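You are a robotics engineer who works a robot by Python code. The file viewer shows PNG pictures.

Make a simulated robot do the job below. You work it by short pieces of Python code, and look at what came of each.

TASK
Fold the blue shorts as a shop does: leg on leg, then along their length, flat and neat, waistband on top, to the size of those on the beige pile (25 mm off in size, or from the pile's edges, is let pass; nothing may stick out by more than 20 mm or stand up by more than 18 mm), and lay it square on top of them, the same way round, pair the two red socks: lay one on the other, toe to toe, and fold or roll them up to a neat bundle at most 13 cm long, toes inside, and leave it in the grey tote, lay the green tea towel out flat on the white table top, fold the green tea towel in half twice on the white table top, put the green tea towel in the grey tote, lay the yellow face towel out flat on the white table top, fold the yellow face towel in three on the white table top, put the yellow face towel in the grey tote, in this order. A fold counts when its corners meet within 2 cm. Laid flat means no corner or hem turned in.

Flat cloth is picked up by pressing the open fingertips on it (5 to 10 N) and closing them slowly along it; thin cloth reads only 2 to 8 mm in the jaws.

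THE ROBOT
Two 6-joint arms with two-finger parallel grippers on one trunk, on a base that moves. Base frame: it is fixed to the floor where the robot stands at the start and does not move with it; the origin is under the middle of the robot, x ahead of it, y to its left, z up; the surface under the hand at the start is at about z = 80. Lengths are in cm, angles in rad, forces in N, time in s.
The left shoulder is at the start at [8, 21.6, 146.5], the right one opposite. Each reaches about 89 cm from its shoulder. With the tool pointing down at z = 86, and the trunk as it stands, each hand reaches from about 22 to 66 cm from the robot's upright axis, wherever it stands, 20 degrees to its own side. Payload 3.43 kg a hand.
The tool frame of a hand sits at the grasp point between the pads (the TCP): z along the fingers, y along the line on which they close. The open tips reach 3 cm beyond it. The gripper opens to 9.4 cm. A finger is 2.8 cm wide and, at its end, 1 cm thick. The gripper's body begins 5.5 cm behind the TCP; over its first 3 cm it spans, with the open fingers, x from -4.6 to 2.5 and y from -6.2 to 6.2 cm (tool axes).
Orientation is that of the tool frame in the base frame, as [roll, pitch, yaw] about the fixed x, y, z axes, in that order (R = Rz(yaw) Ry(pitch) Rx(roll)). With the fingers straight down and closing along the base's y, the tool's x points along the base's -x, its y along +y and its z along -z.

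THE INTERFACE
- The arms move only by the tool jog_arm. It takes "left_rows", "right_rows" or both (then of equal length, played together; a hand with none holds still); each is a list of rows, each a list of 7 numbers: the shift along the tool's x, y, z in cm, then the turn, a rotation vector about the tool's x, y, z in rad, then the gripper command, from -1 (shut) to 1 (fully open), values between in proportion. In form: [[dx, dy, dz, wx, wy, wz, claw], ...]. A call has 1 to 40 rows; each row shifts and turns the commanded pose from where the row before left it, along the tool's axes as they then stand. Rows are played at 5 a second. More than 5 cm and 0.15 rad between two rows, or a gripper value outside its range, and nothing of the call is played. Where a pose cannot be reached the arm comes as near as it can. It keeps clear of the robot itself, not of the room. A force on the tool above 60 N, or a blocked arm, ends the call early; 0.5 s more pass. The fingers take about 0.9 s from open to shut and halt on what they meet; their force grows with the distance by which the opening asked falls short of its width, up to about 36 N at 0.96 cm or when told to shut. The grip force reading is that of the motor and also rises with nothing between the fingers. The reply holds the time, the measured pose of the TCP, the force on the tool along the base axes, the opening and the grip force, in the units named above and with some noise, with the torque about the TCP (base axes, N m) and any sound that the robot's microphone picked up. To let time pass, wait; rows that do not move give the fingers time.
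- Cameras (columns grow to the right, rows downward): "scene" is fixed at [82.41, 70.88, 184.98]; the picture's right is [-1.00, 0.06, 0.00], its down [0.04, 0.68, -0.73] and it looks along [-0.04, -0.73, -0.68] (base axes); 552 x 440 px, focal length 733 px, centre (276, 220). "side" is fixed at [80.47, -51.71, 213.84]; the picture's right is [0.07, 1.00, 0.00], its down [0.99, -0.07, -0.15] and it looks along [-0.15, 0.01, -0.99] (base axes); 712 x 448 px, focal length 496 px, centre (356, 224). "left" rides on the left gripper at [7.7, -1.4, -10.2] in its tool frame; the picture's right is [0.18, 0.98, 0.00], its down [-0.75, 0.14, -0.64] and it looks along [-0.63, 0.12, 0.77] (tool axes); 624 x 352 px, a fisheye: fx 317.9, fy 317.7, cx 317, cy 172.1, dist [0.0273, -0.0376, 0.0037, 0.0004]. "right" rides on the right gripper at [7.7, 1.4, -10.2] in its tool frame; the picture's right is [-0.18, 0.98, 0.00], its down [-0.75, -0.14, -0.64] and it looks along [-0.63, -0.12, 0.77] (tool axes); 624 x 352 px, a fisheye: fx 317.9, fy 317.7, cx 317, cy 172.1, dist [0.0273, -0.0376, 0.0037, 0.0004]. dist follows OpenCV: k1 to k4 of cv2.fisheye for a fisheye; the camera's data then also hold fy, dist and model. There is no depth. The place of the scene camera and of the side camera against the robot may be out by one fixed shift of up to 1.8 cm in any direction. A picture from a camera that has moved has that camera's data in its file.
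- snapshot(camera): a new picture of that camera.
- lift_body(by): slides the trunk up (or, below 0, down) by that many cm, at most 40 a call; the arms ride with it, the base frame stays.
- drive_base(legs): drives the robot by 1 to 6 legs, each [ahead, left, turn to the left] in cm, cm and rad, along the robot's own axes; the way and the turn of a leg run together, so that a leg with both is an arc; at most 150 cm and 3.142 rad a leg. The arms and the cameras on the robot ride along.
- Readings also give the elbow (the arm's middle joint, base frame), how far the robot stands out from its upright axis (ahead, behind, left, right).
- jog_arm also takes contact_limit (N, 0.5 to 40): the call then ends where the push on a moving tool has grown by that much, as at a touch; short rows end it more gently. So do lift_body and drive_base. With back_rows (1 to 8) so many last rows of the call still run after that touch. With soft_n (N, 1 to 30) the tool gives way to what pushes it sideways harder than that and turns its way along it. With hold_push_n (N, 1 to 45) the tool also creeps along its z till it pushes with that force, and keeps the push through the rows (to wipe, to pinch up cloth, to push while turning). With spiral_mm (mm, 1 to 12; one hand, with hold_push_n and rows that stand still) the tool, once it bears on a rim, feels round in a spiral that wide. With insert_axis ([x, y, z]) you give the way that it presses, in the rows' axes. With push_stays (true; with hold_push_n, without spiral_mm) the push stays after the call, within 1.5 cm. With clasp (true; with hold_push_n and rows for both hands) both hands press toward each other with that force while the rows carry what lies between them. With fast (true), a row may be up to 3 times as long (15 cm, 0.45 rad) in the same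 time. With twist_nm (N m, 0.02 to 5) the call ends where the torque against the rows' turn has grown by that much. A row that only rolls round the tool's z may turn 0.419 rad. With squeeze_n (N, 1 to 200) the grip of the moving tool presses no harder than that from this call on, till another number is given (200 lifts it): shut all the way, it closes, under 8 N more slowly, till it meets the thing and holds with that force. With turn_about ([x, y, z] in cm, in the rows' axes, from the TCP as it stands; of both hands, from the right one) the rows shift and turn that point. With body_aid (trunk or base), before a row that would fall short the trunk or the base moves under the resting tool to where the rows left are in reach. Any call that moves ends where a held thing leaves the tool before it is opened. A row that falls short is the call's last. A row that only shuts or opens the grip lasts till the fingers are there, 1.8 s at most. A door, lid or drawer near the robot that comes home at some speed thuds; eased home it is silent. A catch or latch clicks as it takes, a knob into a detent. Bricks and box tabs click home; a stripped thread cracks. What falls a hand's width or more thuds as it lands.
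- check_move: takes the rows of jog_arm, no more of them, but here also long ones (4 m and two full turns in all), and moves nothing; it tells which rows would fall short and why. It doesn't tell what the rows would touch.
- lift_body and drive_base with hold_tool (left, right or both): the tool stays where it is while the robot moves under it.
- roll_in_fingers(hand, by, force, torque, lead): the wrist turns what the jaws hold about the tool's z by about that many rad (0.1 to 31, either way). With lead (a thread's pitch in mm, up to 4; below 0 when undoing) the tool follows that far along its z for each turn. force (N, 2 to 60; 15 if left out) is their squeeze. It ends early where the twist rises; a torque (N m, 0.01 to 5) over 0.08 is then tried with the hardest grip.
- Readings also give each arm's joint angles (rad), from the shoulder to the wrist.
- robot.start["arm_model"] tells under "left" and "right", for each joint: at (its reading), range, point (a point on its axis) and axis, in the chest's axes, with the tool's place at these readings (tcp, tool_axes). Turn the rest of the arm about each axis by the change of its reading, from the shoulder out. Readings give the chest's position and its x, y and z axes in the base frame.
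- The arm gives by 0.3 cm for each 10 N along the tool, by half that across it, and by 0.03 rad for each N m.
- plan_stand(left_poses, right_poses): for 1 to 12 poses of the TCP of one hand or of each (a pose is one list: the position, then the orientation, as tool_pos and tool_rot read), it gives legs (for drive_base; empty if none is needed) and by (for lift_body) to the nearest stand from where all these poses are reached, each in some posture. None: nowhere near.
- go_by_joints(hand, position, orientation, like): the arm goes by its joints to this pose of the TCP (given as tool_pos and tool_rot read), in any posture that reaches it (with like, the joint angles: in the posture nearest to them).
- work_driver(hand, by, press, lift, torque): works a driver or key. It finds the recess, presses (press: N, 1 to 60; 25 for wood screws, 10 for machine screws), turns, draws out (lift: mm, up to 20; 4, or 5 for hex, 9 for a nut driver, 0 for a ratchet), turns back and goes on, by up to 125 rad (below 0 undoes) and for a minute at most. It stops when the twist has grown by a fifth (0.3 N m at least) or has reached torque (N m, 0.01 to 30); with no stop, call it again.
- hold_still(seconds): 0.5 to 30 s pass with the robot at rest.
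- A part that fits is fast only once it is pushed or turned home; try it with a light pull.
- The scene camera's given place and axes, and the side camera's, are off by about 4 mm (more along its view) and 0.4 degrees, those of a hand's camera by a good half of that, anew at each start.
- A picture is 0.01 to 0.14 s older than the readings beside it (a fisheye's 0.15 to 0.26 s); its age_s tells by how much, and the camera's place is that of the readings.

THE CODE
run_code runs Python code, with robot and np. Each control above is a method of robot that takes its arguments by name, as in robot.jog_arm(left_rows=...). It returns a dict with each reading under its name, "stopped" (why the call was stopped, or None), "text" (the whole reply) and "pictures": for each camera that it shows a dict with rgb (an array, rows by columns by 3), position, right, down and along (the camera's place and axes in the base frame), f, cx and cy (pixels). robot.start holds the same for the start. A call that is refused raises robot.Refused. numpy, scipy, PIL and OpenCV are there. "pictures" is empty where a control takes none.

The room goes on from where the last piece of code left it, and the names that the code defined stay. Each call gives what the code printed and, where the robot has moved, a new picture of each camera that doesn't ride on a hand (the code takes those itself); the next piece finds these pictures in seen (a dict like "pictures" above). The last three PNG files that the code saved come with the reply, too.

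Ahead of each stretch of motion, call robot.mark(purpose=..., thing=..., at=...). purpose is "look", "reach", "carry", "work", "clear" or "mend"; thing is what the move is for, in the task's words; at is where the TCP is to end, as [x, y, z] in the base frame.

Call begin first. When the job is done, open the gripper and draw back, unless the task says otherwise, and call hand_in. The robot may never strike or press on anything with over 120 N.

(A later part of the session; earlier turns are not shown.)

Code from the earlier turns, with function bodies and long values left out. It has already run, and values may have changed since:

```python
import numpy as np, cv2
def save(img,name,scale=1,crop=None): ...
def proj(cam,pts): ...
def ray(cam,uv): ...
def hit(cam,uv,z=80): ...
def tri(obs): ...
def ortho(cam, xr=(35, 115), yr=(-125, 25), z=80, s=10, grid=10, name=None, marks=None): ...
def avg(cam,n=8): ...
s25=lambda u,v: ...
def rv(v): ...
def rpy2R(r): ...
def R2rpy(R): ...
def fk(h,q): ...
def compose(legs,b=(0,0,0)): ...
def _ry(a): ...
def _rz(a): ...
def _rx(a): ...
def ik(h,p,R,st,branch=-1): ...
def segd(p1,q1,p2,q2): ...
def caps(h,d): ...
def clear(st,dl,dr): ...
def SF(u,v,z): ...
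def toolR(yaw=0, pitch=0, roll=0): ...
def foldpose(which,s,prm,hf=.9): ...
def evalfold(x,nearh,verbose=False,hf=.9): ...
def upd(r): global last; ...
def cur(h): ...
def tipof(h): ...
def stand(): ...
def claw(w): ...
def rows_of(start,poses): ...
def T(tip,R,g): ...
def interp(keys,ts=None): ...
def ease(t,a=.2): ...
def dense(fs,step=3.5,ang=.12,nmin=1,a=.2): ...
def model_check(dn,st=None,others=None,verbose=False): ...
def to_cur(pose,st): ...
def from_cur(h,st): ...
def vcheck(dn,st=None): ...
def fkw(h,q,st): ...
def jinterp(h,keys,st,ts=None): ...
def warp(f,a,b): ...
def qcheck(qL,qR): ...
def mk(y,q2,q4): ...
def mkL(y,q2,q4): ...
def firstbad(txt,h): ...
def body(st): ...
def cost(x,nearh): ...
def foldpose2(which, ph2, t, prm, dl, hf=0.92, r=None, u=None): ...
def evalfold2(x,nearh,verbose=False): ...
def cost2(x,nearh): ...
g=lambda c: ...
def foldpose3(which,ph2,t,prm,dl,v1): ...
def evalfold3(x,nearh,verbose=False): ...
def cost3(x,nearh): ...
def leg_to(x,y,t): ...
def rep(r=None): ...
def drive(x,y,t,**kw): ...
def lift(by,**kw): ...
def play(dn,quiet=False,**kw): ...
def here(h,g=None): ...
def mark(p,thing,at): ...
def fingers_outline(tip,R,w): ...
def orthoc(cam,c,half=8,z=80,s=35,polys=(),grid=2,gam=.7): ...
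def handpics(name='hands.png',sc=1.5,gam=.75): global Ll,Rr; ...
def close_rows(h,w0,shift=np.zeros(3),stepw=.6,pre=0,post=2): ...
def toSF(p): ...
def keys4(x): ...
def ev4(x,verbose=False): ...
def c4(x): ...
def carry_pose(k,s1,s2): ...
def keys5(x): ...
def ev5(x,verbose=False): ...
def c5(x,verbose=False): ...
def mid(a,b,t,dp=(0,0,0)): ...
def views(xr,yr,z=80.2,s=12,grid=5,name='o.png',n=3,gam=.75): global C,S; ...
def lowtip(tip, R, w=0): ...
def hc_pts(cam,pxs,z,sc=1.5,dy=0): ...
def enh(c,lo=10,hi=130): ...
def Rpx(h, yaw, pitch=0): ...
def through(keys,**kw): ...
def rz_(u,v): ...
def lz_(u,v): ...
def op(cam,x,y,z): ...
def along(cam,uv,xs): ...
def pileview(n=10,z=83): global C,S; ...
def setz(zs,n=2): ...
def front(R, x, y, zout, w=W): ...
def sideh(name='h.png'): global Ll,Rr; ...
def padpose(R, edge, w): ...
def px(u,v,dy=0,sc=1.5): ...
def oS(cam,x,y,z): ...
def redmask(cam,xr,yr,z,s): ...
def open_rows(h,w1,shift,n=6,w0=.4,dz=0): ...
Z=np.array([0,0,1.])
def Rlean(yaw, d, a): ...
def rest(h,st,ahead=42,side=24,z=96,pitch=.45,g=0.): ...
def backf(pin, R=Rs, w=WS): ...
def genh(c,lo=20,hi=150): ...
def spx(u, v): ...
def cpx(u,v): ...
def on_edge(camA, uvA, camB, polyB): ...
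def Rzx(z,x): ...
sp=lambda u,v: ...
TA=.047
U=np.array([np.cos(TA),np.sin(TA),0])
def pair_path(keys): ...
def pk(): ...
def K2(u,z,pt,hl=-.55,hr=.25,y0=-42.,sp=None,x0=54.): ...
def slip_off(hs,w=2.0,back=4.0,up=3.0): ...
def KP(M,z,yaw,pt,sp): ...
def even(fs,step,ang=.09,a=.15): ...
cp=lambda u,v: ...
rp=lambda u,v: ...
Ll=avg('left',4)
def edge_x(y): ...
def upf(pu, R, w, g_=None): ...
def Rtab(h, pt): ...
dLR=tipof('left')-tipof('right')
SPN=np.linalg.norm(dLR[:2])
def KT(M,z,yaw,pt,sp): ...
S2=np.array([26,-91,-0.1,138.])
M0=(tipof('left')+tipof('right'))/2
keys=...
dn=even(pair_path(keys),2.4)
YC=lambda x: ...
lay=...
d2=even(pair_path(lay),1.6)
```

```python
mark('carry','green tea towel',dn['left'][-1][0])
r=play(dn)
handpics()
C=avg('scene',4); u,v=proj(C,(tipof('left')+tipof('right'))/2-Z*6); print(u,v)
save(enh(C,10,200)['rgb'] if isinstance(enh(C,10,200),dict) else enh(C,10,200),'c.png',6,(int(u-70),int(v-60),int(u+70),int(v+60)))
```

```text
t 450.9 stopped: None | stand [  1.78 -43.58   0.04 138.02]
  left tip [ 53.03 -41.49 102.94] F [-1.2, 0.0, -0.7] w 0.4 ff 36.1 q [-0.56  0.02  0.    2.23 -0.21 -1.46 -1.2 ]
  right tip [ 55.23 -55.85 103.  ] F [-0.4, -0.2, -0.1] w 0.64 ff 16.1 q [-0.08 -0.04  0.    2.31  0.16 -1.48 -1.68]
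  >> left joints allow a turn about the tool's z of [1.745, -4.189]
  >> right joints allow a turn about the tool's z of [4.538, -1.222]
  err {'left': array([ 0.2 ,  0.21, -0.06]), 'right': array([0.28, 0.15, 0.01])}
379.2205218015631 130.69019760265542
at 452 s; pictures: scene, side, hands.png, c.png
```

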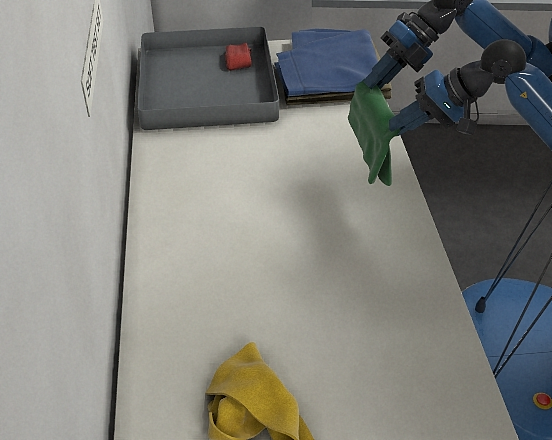

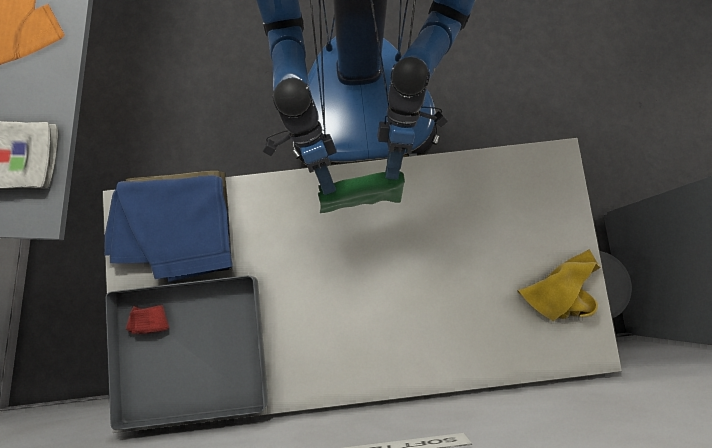

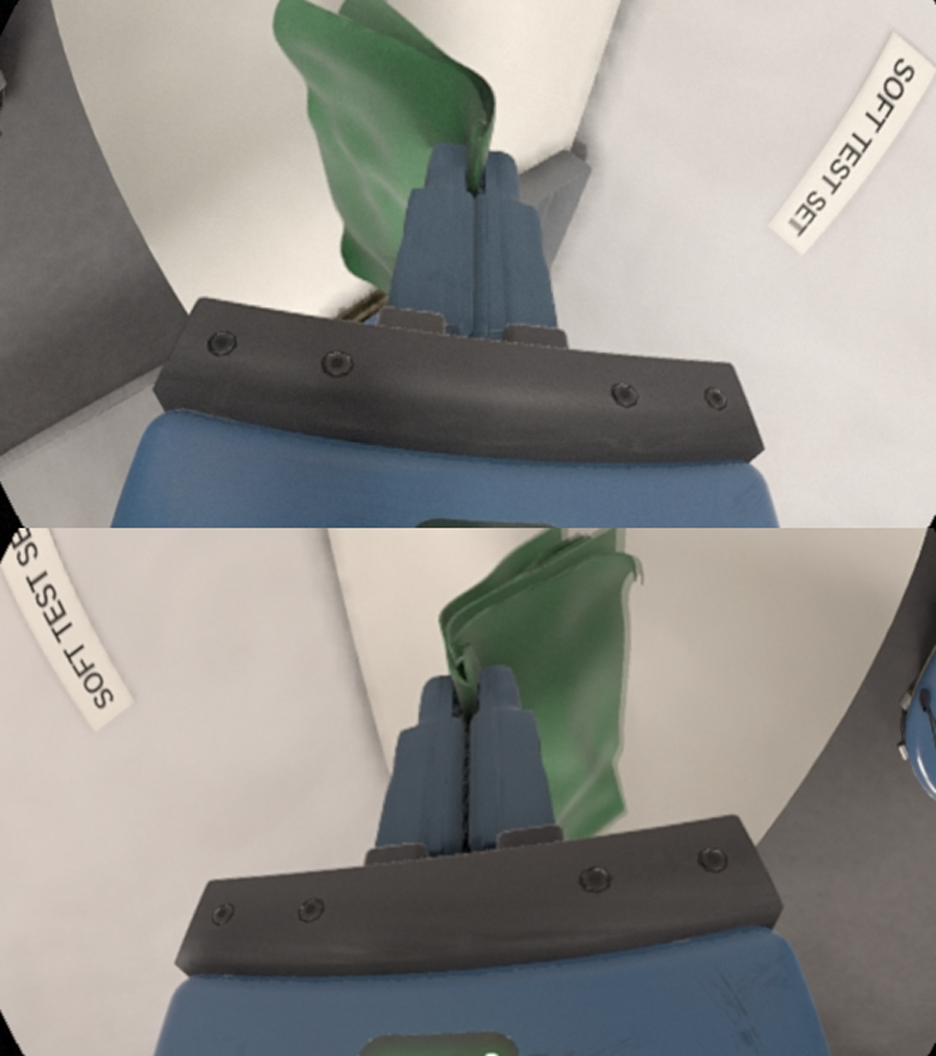

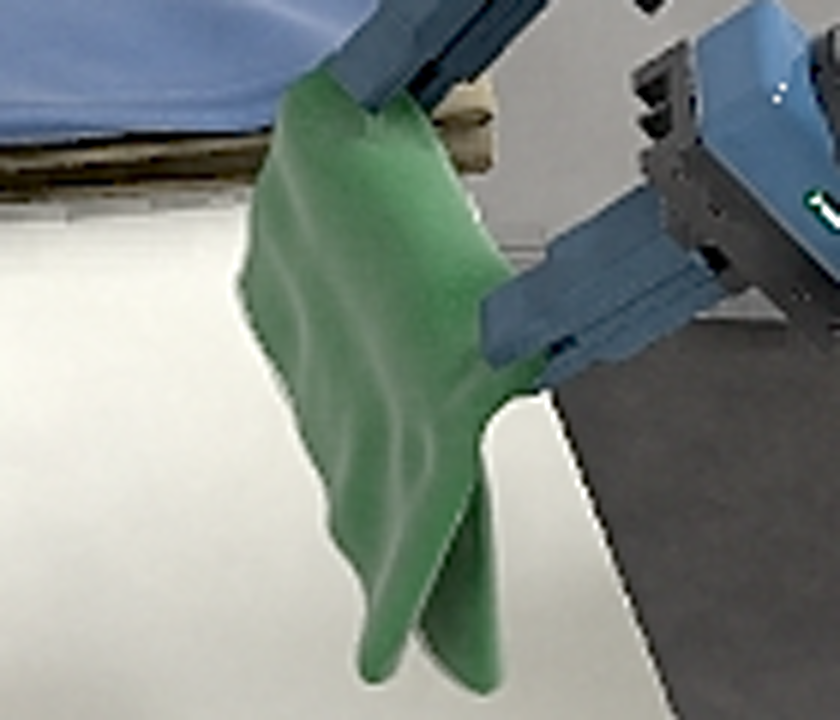

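```python
S=avg('side',4)
print('rear L',tri([(C,(309+485/6,70+690/6)),(Ll,px(285,3))]))
# front left corner: assume the same y
for uv in [(309+375/6,70+683/6),(309+485/6,70+690/6)]:
    for z in (90,91,92): print(uv,z,hit(C,uv,z).round(1))
save(S['rgb'],'c.png',8,(305,155,420,225))
print(tipof('left'),tipof('right'))
for uv in [(321,211),(401,202)]:
    print([hit(S,uv,z).round(1) for z in (91,95)])
print(tri([(S,(321,211.5)),(C,(309+240/6,70+285/6))]))
```

```text
rear L (array([ 52.80871763, -39.65959832,  90.11010373]), [np.float64(0.003176333526726959), np.float64(0.003176333526740789)])
(371.5, 183.83333333333331) 90 [ 56.4 -40.4  90. ]
(371.5, 183.83333333333331) 91 [ 56.7 -39.2  91. ]
(371.5, 183.83333333333331) 92 [ 56.9 -38.   92. ]
(389.8333333333333, 185.0) 90 [ 52.8 -39.8  90. ]
(389.8333333333333, 185.0) 91 [ 53.1 -38.6  91. ]
(389.8333333333333, 185.0) 92 [ 53.4 -37.5  92. ]
[ 53.03215157 -41.48864525 102.94177889] [ 55.2294772  -55.85247633 103.00387162]
[array([ 57.8, -59. ,  91. ]), array([ 58.6, -58.8,  95. ])]
[array([ 56.9, -38.7,  91. ]), array([ 57.7, -39.1,  95. ])]
(array([ 58.51580533, -58.87228889,  93.29169938]), [np.float64(0.1495273571351993), np.float64(0.1495273571352127)])
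at 452 s; pictures: c.png
```

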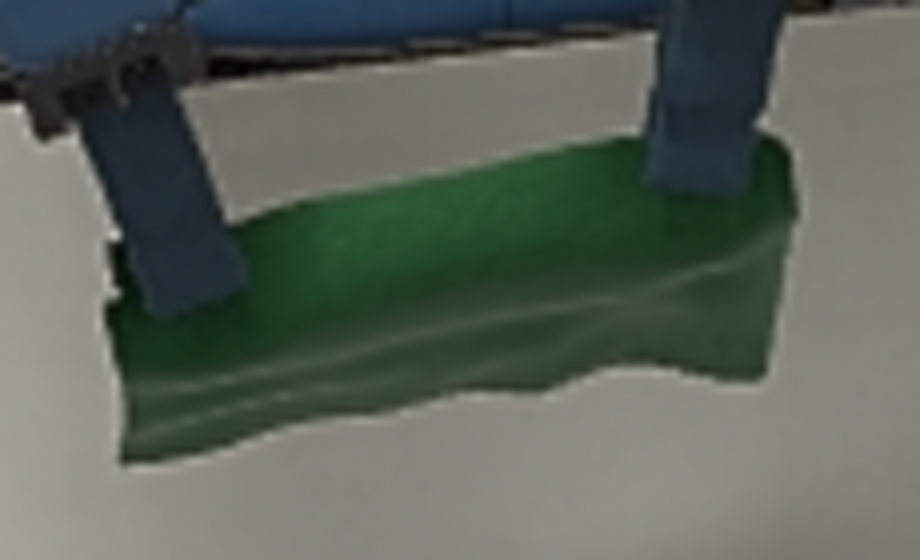

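```python
Rr=avg('right',6); save(genh(Rr,20,170)['rgb'] if isinstance(genh(Rr,20,170),dict) else genh(Rr,20,170),'c.png',6,(280,0,450,140))
print(Rr['position'])
def on_y(cam,uv,y0,x0=55.5,sl=.147):
    d=ray(cam,uv); p=np.array(cam['position'],float); 
    if isinstance(d,tuple): d=d[1]
    n=np.array([-np.sin(sl),np.cos(sl),0]); t=(np.array([x0,y0,0])-p)@n/(d@n); return p+t*d
for uv in [px(635,560,528),px(612,532,528),px(560,529,528)]:
    print(uv,[on_y(Rr,uv,y).round(1) for y in (-58.5,-59.2,-60)])
print(proj(Rr,np.array([58.5,-58.9,93.3])))
```

```text
[ 47.53 -66.68 110.78]
(423.1666666666667, 21.166666666666668) [array([ 54.8, -58.6,  94.7]), array([ 54.1, -59.4,  96.3]), array([ 53.2, -60.3,  98.2])]
(407.8333333333333, 2.5) [array([ 57.3, -58.2,  92.2]), array([ 56.3, -59.1,  94.1]), array([ 55.2, -60. ,  96.2])]
(373.1666666666667, 0.5) [array([ 59.3, -57.9,  93.3]), array([ 58.2, -58.8,  95.1]), array([ 56.8, -59.8,  97.1])]
[384.90487912  -8.64996821]
at 452 s; pictures: c.png
```

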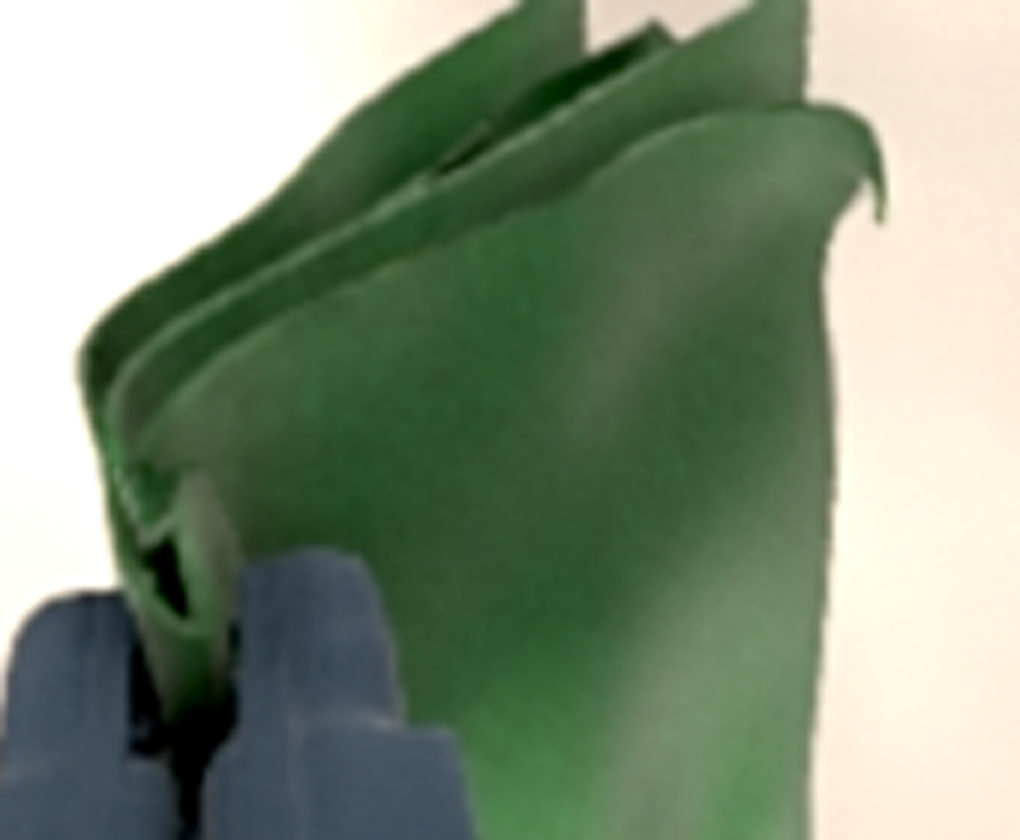

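```python
mark('carry','green tea towel',[78,-95,105])
r=drive(26,-91,-0.1)
```

```text
t 456.0 stopped: None | stand [ 25.96 -91.54  -0.1  138.02]
  left tip [ 76.99 -96.24 102.92] F [0.8, 0.0, -0.3] w 0.4 ff 36.2 q [-0.56  0.02  0.    2.23 -0.21 -1.46 -1.2 ]
  right tip [  77.31 -110.76  102.97] F [0.1, 0.6, -0.1] w 0.64 ff 15.7 q [-0.08 -0.04  0.    2.31  0.16 -1.48 -1.68]
at 456 s; pictures: scene, side
```

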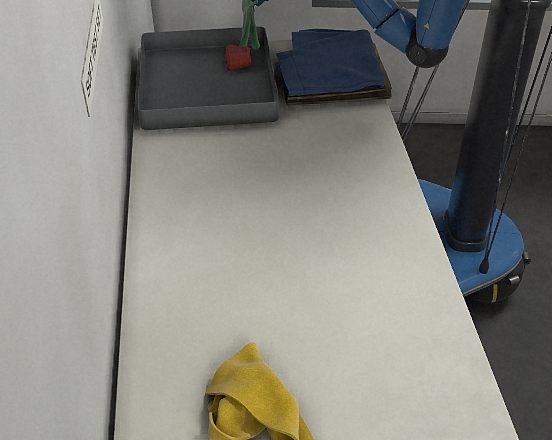

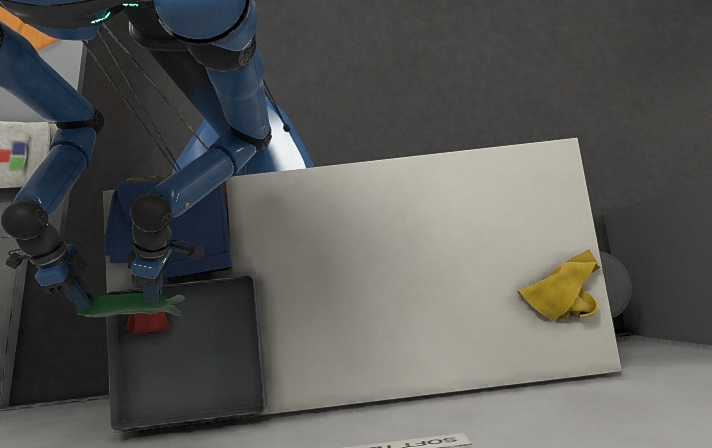

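```python
sp=SPN+.2
keys=[pk(),KT((88,YC(88)),102,TA,.78,sp),KT((98,YC(98)),99.3,TA,.74,sp),KT((102.6,YC(102.6)),95,TA,.7,sp)]
dn=even(pair_path(keys),2.6)
print(len(dn['left']),model_check(dn)); 
mark('carry','green tea towel',dn['left'][-1][0])
r=play(dn)
handpics()
C=avg('scene',4); save(C['rgb'],'c.png',6,(125,0,285,135))
```

```text
13 ((np.float64(0.27), 'right', 0, array([-0.08, -0.02,  0.  ,  2.29,  0.16, -1.48, -1.67]), np.float64(-33.3)), (np.float64(9.5), 'Lgb-Rgb', 12))
t 459.7 stopped: None | stand [ 25.95 -91.42  -0.1  138.02]
  left tip [102.26 -94.38  95.03] F [-0.2, -0.7, 1.2] w 0.4 ff 36.4 q [-0.24  0.58  0.    1.2   0.04 -1.04 -1.42]
  right tip [ 102.97 -108.79   95.03] F [-1.0, 0.0, 1.0] w 0.62 ff 15.3 q [-0.11  0.63  0.    1.11  0.18 -1.06 -1.74]
  >> left joints allow a turn about the tool's z of [1.571, -4.363]
  >> right joints allow a turn about the tool's z of [4.712, -1.222]
  err {'left': array([-0.  ,  0.09,  0.02]), 'right': array([0.02, 0.14, 0.03])}
at 460 s; pictures: scene, side, hands.png, c.png
```

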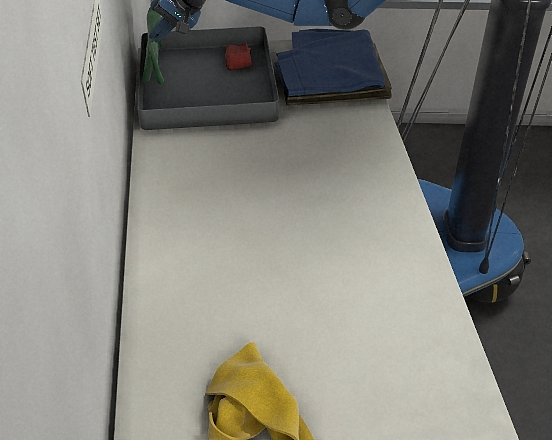

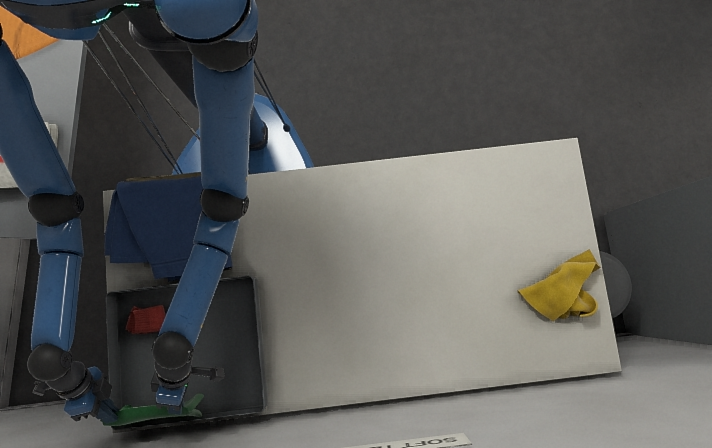

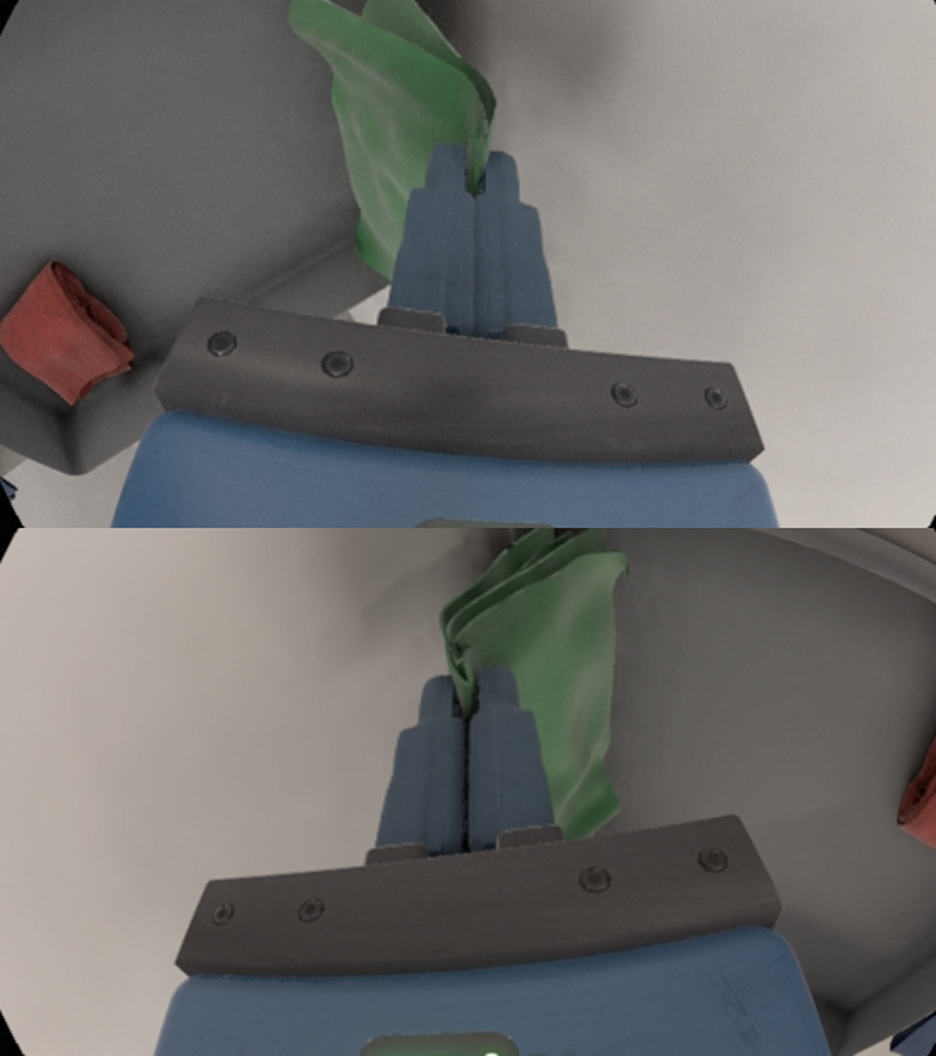

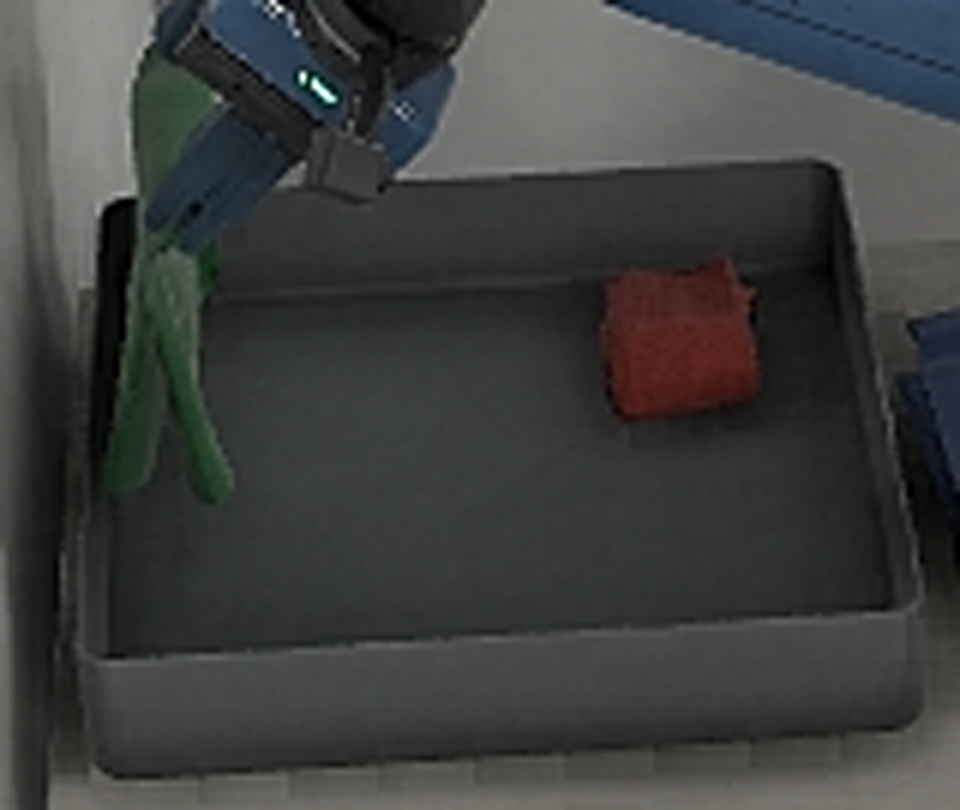

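```python
pts=((104.2,94.2,.68),(105.0,93.5,.67),(102,92.4,.66),(98.3,90.5,.63),(95,87.5,.57),(91.8,84.1,.5),(89.4,81.6,.47))
keys=[pk()]+[KT((x,YC(x)),z,TA,pt,sp) for x,z,pt in pts]
dn=even(pair_path(keys),1.5)
print(len(dn['left']),model_check(dn))
for h in dn:
    p,R,_=dn[h][-1]; tip=p+3*R[:,2]; print(h,tip.round(2),(lowtip(tip,R,.6)-tip).round(2))
    print([(p+R@np.array([a,b,-5.5])).round(1) for a in (-4.6,2.5) for b in (-6.2,6.2)], (p+R@np.array([7.7,0,-10.2])).round(1))
mark('carry','green tea towel',dn['left'][-1][0])
r=play(dn)
handpics()
C=avg('scene',4); save(C['rgb'],'c.png',6,(125,0,285,135))
```

```text
18 ((np.float64(0.4), 'right', 2, array([-0.11,  0.73,  0.  ,  0.91,  0.19, -0.98, -1.76]), np.float64(-4.0)), (np.float64(9.5), 'Lgb-Rgb', 17))
left [ 89.06 -95.08  81.6 ] [0.   0.   0.75]
[array([ 79.1, -96.9,  86.9]), array([ 90. , -97.9,  92.7]), array([ 80.4, -90. ,  85.6]), array([ 91.3, -91. ,  91.4])] [ 84.8 -84.3  91.6]
right [  89.74 -109.54   81.6 ] [0.   0.   0.62]
[array([  90.8, -105.7,   92.4]), array([  79.8, -107. ,   86.7]), array([  91.9, -112.7,   91.7]), array([  80.9, -114. ,   86.1])] [  85.2 -119.2   92.6]
t 463.9 stopped: None | stand [ 25.84 -91.4   -0.1  138.02]
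  left tip [ 89.   -95.15  81.89] F [2.7, -0.3, 3.1] w 0.4 ff 36.6 q [-0.31  0.32  0.    1.29  0.06 -1.09 -1.31]
  right tip [  89.8  -109.61   81.93] F [1.2, 0.8, 5.0] w 0.51 ff 35.3 q [-0.1   0.35  0.    1.26  0.18 -1.15 -1.74]
  >> left joints allow a turn about the tool's z of [1.571, -4.189]
  >> right joints allow a turn about the tool's z of [4.712, -1.222]
  err {'left': array([-0.07, -0.09,  0.29]), 'right': array([ 0.04, -0.07,  0.31])}
at 464 s; pictures: scene, side, hands.png, c.png
```

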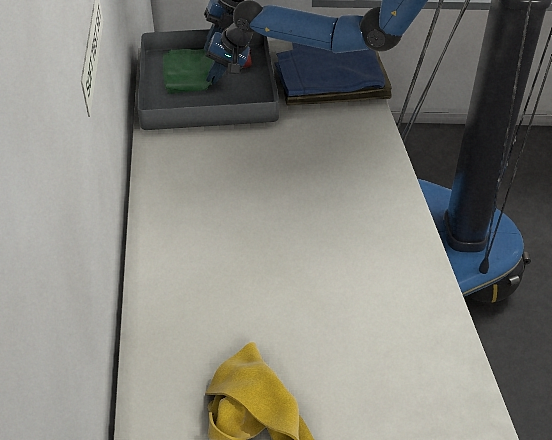

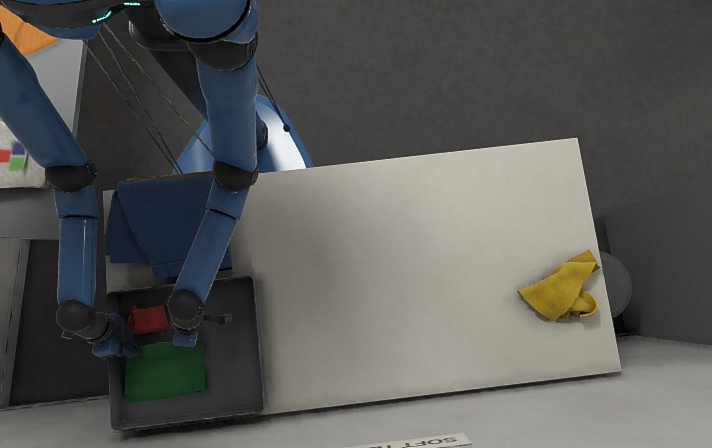

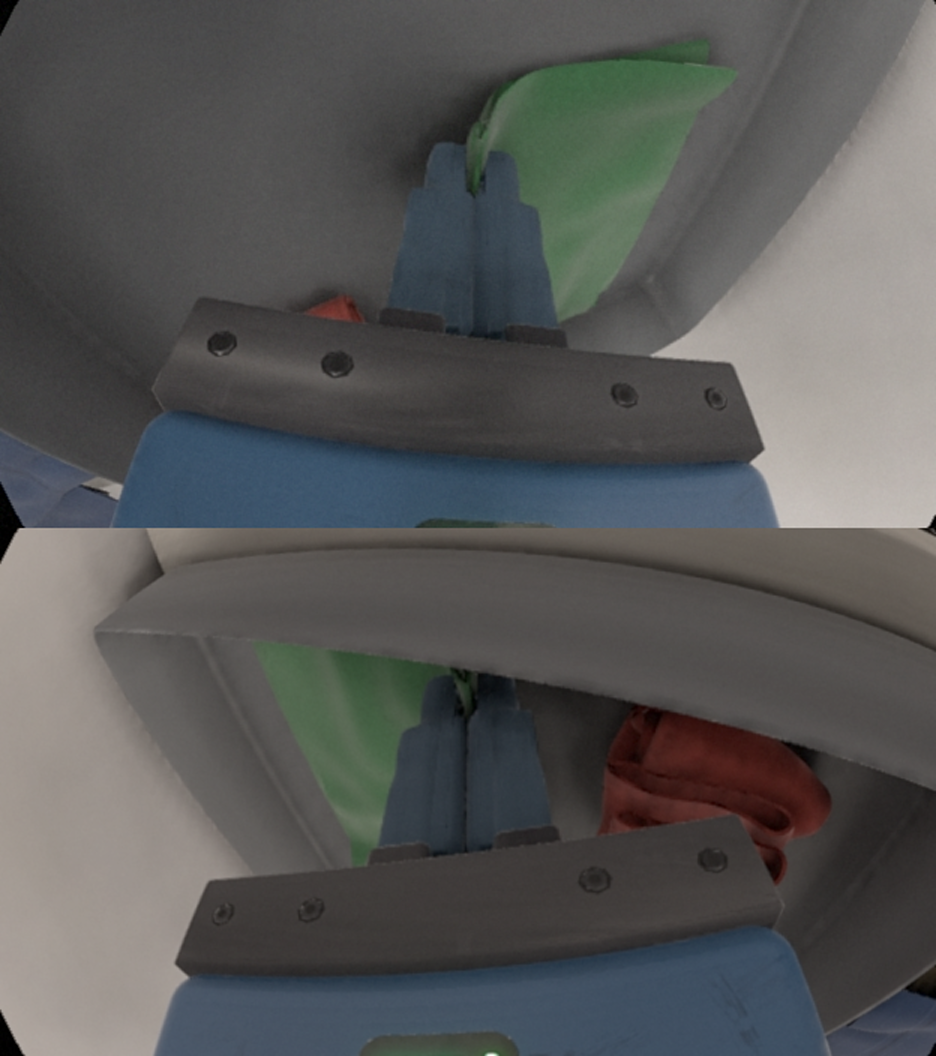

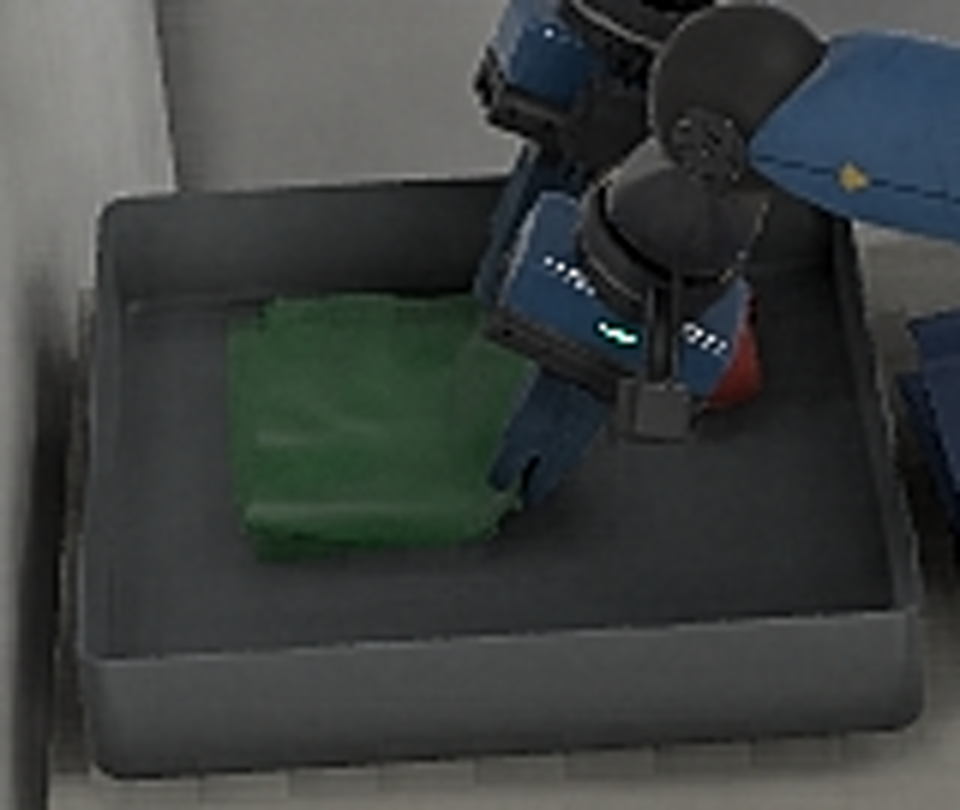

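```python
S=avg('side',10); C=avg('scene',10)
save(S['rgb'],'c.png',10,(510,240,610,330))
save(C['rgb'],'c2.png',8,(195,335,325,440))
views((62,98),(-16,22),80.5,20,5,n=6)
```

```text
at 464 s; pictures: c.png, c2.png, o.png
```

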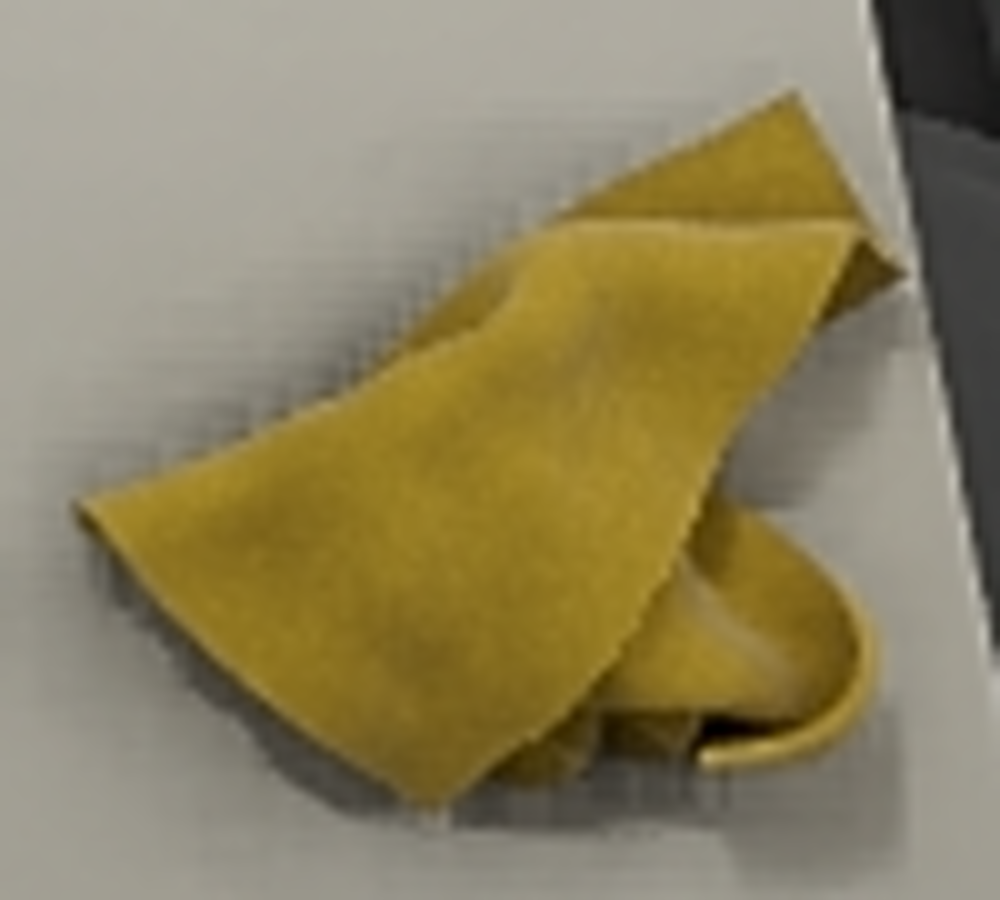

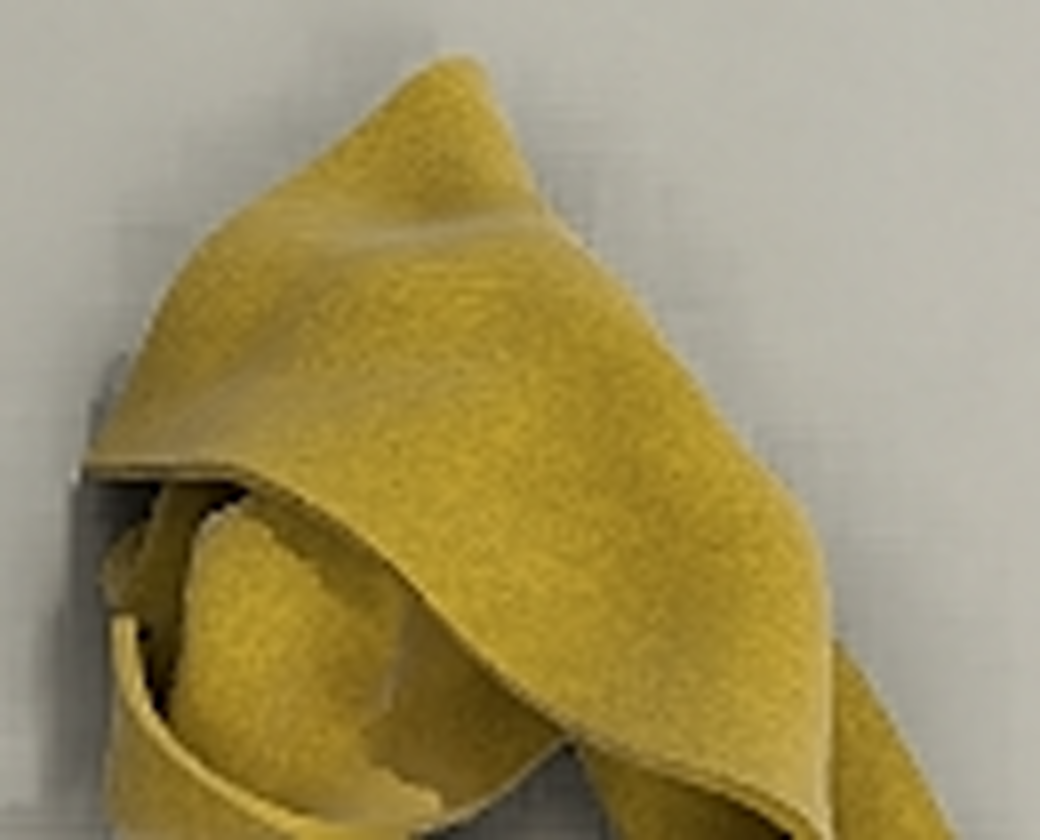

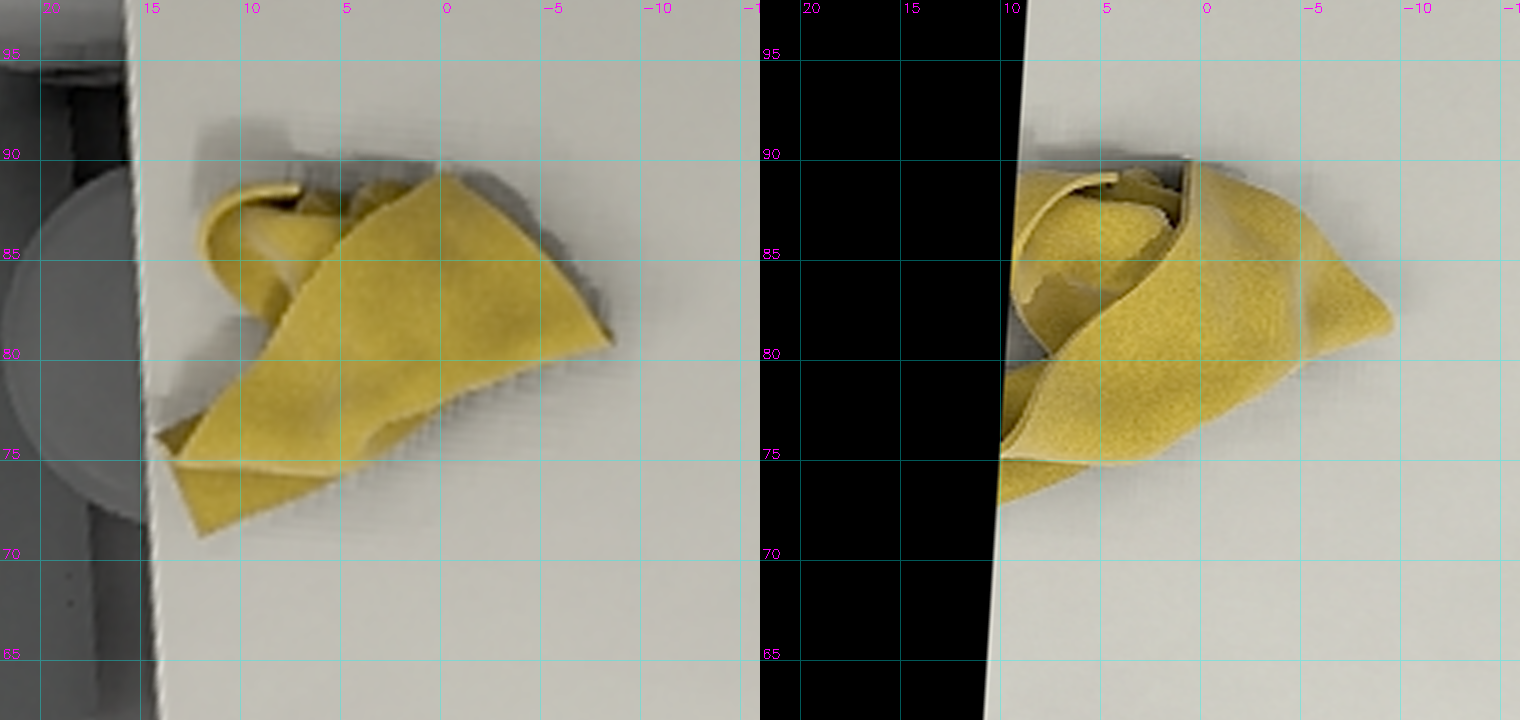

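```python
sS=lambda u,v:(510+u/10-.45,240+v/10-.45)
sC=lambda u,v:(195+u/8-.44,335+v/8-.44)
print('A',tri([(S,sS(430,808)),(C,sC(85,470))]))
print('D',tri([(S,sS(700,760)),(C,sC(122,618))]))
print('E',tri([(S,sS(72,505)),(C,sC(465,55))]))
print('Btop',tri([(S,sS(862,230)),(C,sC(828,838))]))
print('C',hit(S,sS(797,90),80.4),'B',hit(S,sS(905,272),81))
Ay=np.array([89.3,-0.6,80.]); Cy=np.array([71.2,12.3,80.])
for st in ([26,-25,.5,136],[26,-25,.35,136],[25,-22,.35,134],[26,-24,.3,134],[26,-27,.6,134]):
    st=np.array(st,float)
    for yl in (1.87,2.2,2.6):
        L=T(Cy+[1.2,-1.5,0],Rpx('left',yl,0),0); R_=T(Ay+[-1.5,-.3,0],Rpx('right',.4,0),0)
        print(st,yl,model_check({'left':[L],'right':[R_]},st), ik('left',L[0],L[1],st)[0].round(2), round(ik('right',R_[0],R_[1],st)[2]['over'],1))
```

```text
A (array([89.69618145,  0.05038843, 79.7442348 ]), [np.float64(0.30011295599376425), np.float64(0.3001129559937665)])
D (array([88.70444865,  5.86278142, 83.18596593]), [np.float64(0.2764965246290307), np.float64(0.27649652462904667)])
E (array([81.21836691, -9.05280186, 81.39319359]), [np.float64(0.41239424564701227), np.float64(0.4123942456469865)])
Btop (array([75.24263145, 11.78206285, 83.581108  ]), [np.float64(0.15284990602913406), np.float64(0.15284990602911094)])
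C [71.08353668 12.12141528 80.4       ] B [76.17665144 14.03781841 81.        ]
[ 26.  -25.    0.5 136. ] 1.87 ((np.float64(0.07), 'right', 0, array([-0.22,  0.83,  0.  ,  0.52, -0.  , -1.35, -1.25]), np.float64(-0.7)), (np.float64(6.1), 'Lgb-Rgb', 0)) [-0.24  0.46  0.    1.17  0.   -1.63  0.04] -0.7
[ 26.  -25.    0.5 136. ] 2.2 ((np.float64(0.07), 'right', 0, array([-0.22,  0.83,  0.  ,  0.52, -0.  , -1.35, -1.25]), np.float64(-0.7)), (np.float64(6.1), 'Lgb-Rgb', 0)) [-0.24  0.46  0.    1.17  0.   -1.63  0.37] -0.7
[ 26.  -25.    0.5 136. ] 2.6 ((np.float64(0.07), 'right', 0, array([-0.22,  0.83,  0.  ,  0.52, -0.  , -1.35, -1.25]), np.float64(-0.7)), (np.float64(6.8), 'Lgb-Rgb', 0)) [-0.24  0.46  0.    1.17  0.   -1.63  0.77] -0.7
[ 26.   -25.     0.35 136.  ] 1.87 ((np.float64(-0.23), 'right', 0, array([-0.38,  0.99,  0.  ,  0.22, -0.  , -1.21, -1.25]), np.float64(2.3)), (np.float64(6.1), 'Lgb-Rgb', 0)) [-0.08  0.36  0.    1.34  0.   -1.69  0.03] 2.3
[ 26.   -25.     0.35 136.  ] 2.2 ((np.float64(-0.23), 'right', 0, array([-0.38,  0.99,  0.  ,  0.22, -0.  , -1.21, -1.25]), np.float64(2.3)), (np.float64(6.1), 'Lgb-Rgb', 0)) [-0.08  0.36  0.    1.34  0.   -1.69  0.36] 2.3
[ 26.   -25.     0.35 136.  ] 2.6 ((np.float64(-0.23), 'right', 0, array([-0.38,  0.99,  0.  ,  0.22, -0.  , -1.21, -1.25]), np.float64(2.3)), (np.float64(6.8), 'Lgb-Rgb', 0)) [-0.08  0.36  0.    1.34  0.   -1.69  0.76] 2.3
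[ 25.   -22.     0.35 134.  ] 1.87 ((np.float64(-0.04), 'right', 0, array([-0.33,  1.01,  0.  ,  0.22, -0.  , -1.23, -1.29]), np.float64(0.4)), (np.float64(6.1), 'Lgb-Rgb', 0)) [-0.15  0.37  0.    1.38  0.   -1.75  0.09] 0.4
[ 25.   -22.     0.35 134.  ] 2.2 ((np.float64(-0.04), 'right', 0, array([-0.33,  1.01,  0.  ,  0.22, -0.  , -1.23, -1.29]), np.float64(0.4)), (np.float64(6.1), 'Lgb-Rgb', 0)) [-0.15  0.37  0.    1.38  0.   -1.75  0.42] 0.4
[ 25.   -22.     0.35 134.  ] 2.6 ((np.float64(-0.04), 'right', 0, array([-0.33,  1.01,  0.  ,  0.22, -0.  , -1.23, -1.29]), np.float64(0.4)), (np.float64(6.8), 'Lgb-Rgb', 0)) [-0.15  0.37  0.    1.38  0.   -1.75  0.82] 0.4
[ 26.  -24.    0.3 134. ] 1.87 ((np.float64(-0.18), 'right', 0, array([-0.41,  1.02,  0.  ,  0.22, -0.  , -1.24, -1.26]), np.float64(1.8)), (np.float64(6.1), 'Lgb-Rgb', 0)) [-0.04  0.32  0.    1.46  0.   -1.77  0.04] 1.8
[ 26.  -24.    0.3 134. ] 2.2 ((np.float64(-0.18), 'right', 0, array([-0.41,  1.02,  0.  ,  0.22, -0.  , -1.24, -1.26]), np.float64(1.8)), (np.float64(6.1), 'Lgb-Rgb', 0)) [-0.04  0.32  0.    1.46  0.   -1.77  0.37] 1.8
[ 26.  -24.    0.3 134. ] 2.6 ((np.float64(-0.18), 'right', 0, array([-0.41,  1.02,  0.  ,  0.22, -0.  , -1.24, -1.26]), np.float64(1.8)), (np.float64(6.8), 'Lgb-Rgb', 0)) [-0.04  0.32  0.    1.46  0.   -1.77  0.77] 1.8
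[ 26.  -27.    0.6 134. ] 1.87 ((np.float64(0.25), 'right', 0, array([-0.14,  0.73,  0.  ,  0.77, -0.  , -1.5 , -1.23]), np.float64(-2.5)), (np.float64(6.1), 'Lgb-Rgb', 0)) [-0.31  0.56  0.    1.07  0.   -1.63  0.01] -2.5
[ 26.  -27.    0.6 134. ] 2.2 ((np.float64(0.25), 'right', 0, array([-0.14,  0.73,  0.  ,  0.77, -0.  , -1.5 , -1.23]), np.float64(-2.5)), (np.float64(6.1), 'Lgb-Rgb', 0)) [-0.31  0.56  0.    1.07  0.   -1.63  0.34] -2.5
[ 26.  -27.    0.6 134. ] 2.6 ((np.float64(0.25), 'right', 0, array([-0.14,  0.73,  0.  ,  0.77, -0.  , -1.5 , -1.23]), np.float64(-2.5)), (np.float64(6.8), 'Lgb-Rgb', 0)) [-0.31  0.56  0.    1.07  0.   -1.63  0.74] -2.5
at 464 s; pictures: none, as the robot has not moved
```

```python
dn={}
for h in ('left','right'):
    p,R=cur(h); yu=R[:,1]*np.sign(R[2,1]); zt=R[:,2]; w=1.9; p1=p+yu*.55
    dn[h]=[(p+yu*.25,R,claw(1.4)),(p1,R,claw(w)),(p1,R,claw(w)),(p1-zt*.9-U*.15,R,claw(w)),(p1-zt*2.2-U*.35,R,claw(w)),(p1-zt*4-U*.45,R,claw(w)),(p1-zt*6.2-U*.3+Z*.5,R,claw(w)),(p1-zt*8+Z*2,R,claw(w)),(p1-zt*9+Z*3.5,R,claw(w))]
print(model_check(dn))
mark('clear','green tea towel',dn['left'][-1][0])
r=play(dn)
handpics(); views((72,110),(-120,-80),81,20,5,n=5)
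```

```text
((np.float64(0.46), 'right', 8, array([-0.07,  0.29,  0.  ,  1.72,  0.17, -1.54, -1.71]), np.float64(-18.2)), (np.float64(9.4), 'Lgb-Rgb', 2))
t 466.2 stopped: None | stand [ 25.9  -91.41  -0.1  138.01]
  left tip [ 85.55 -92.98  93.3 ] F [0.6, -0.4, -0.6] w 1.89 ff 0.0 q [-0.3   0.25  0.    1.76  0.06 -1.49 -1.3 ]
  right tip [  86.23 -111.03   93.37] F [-0.3, 0.1, 0.9] w 1.89 ff 0.1 q [-0.07  0.29  0.    1.71  0.17 -1.55 -1.7 ]
  >> left joints allow a turn about the tool's z of [1.571, -4.189]
  >> right joints allow a turn about the tool's z of [4.712, -1.222]
  err {'left': array([ 0.01,  0.01, -0.13]), 'right': array([-0.04, -0.03, -0.23])}
at 466 s; pictures: scene, side, hands.png, o.png
```

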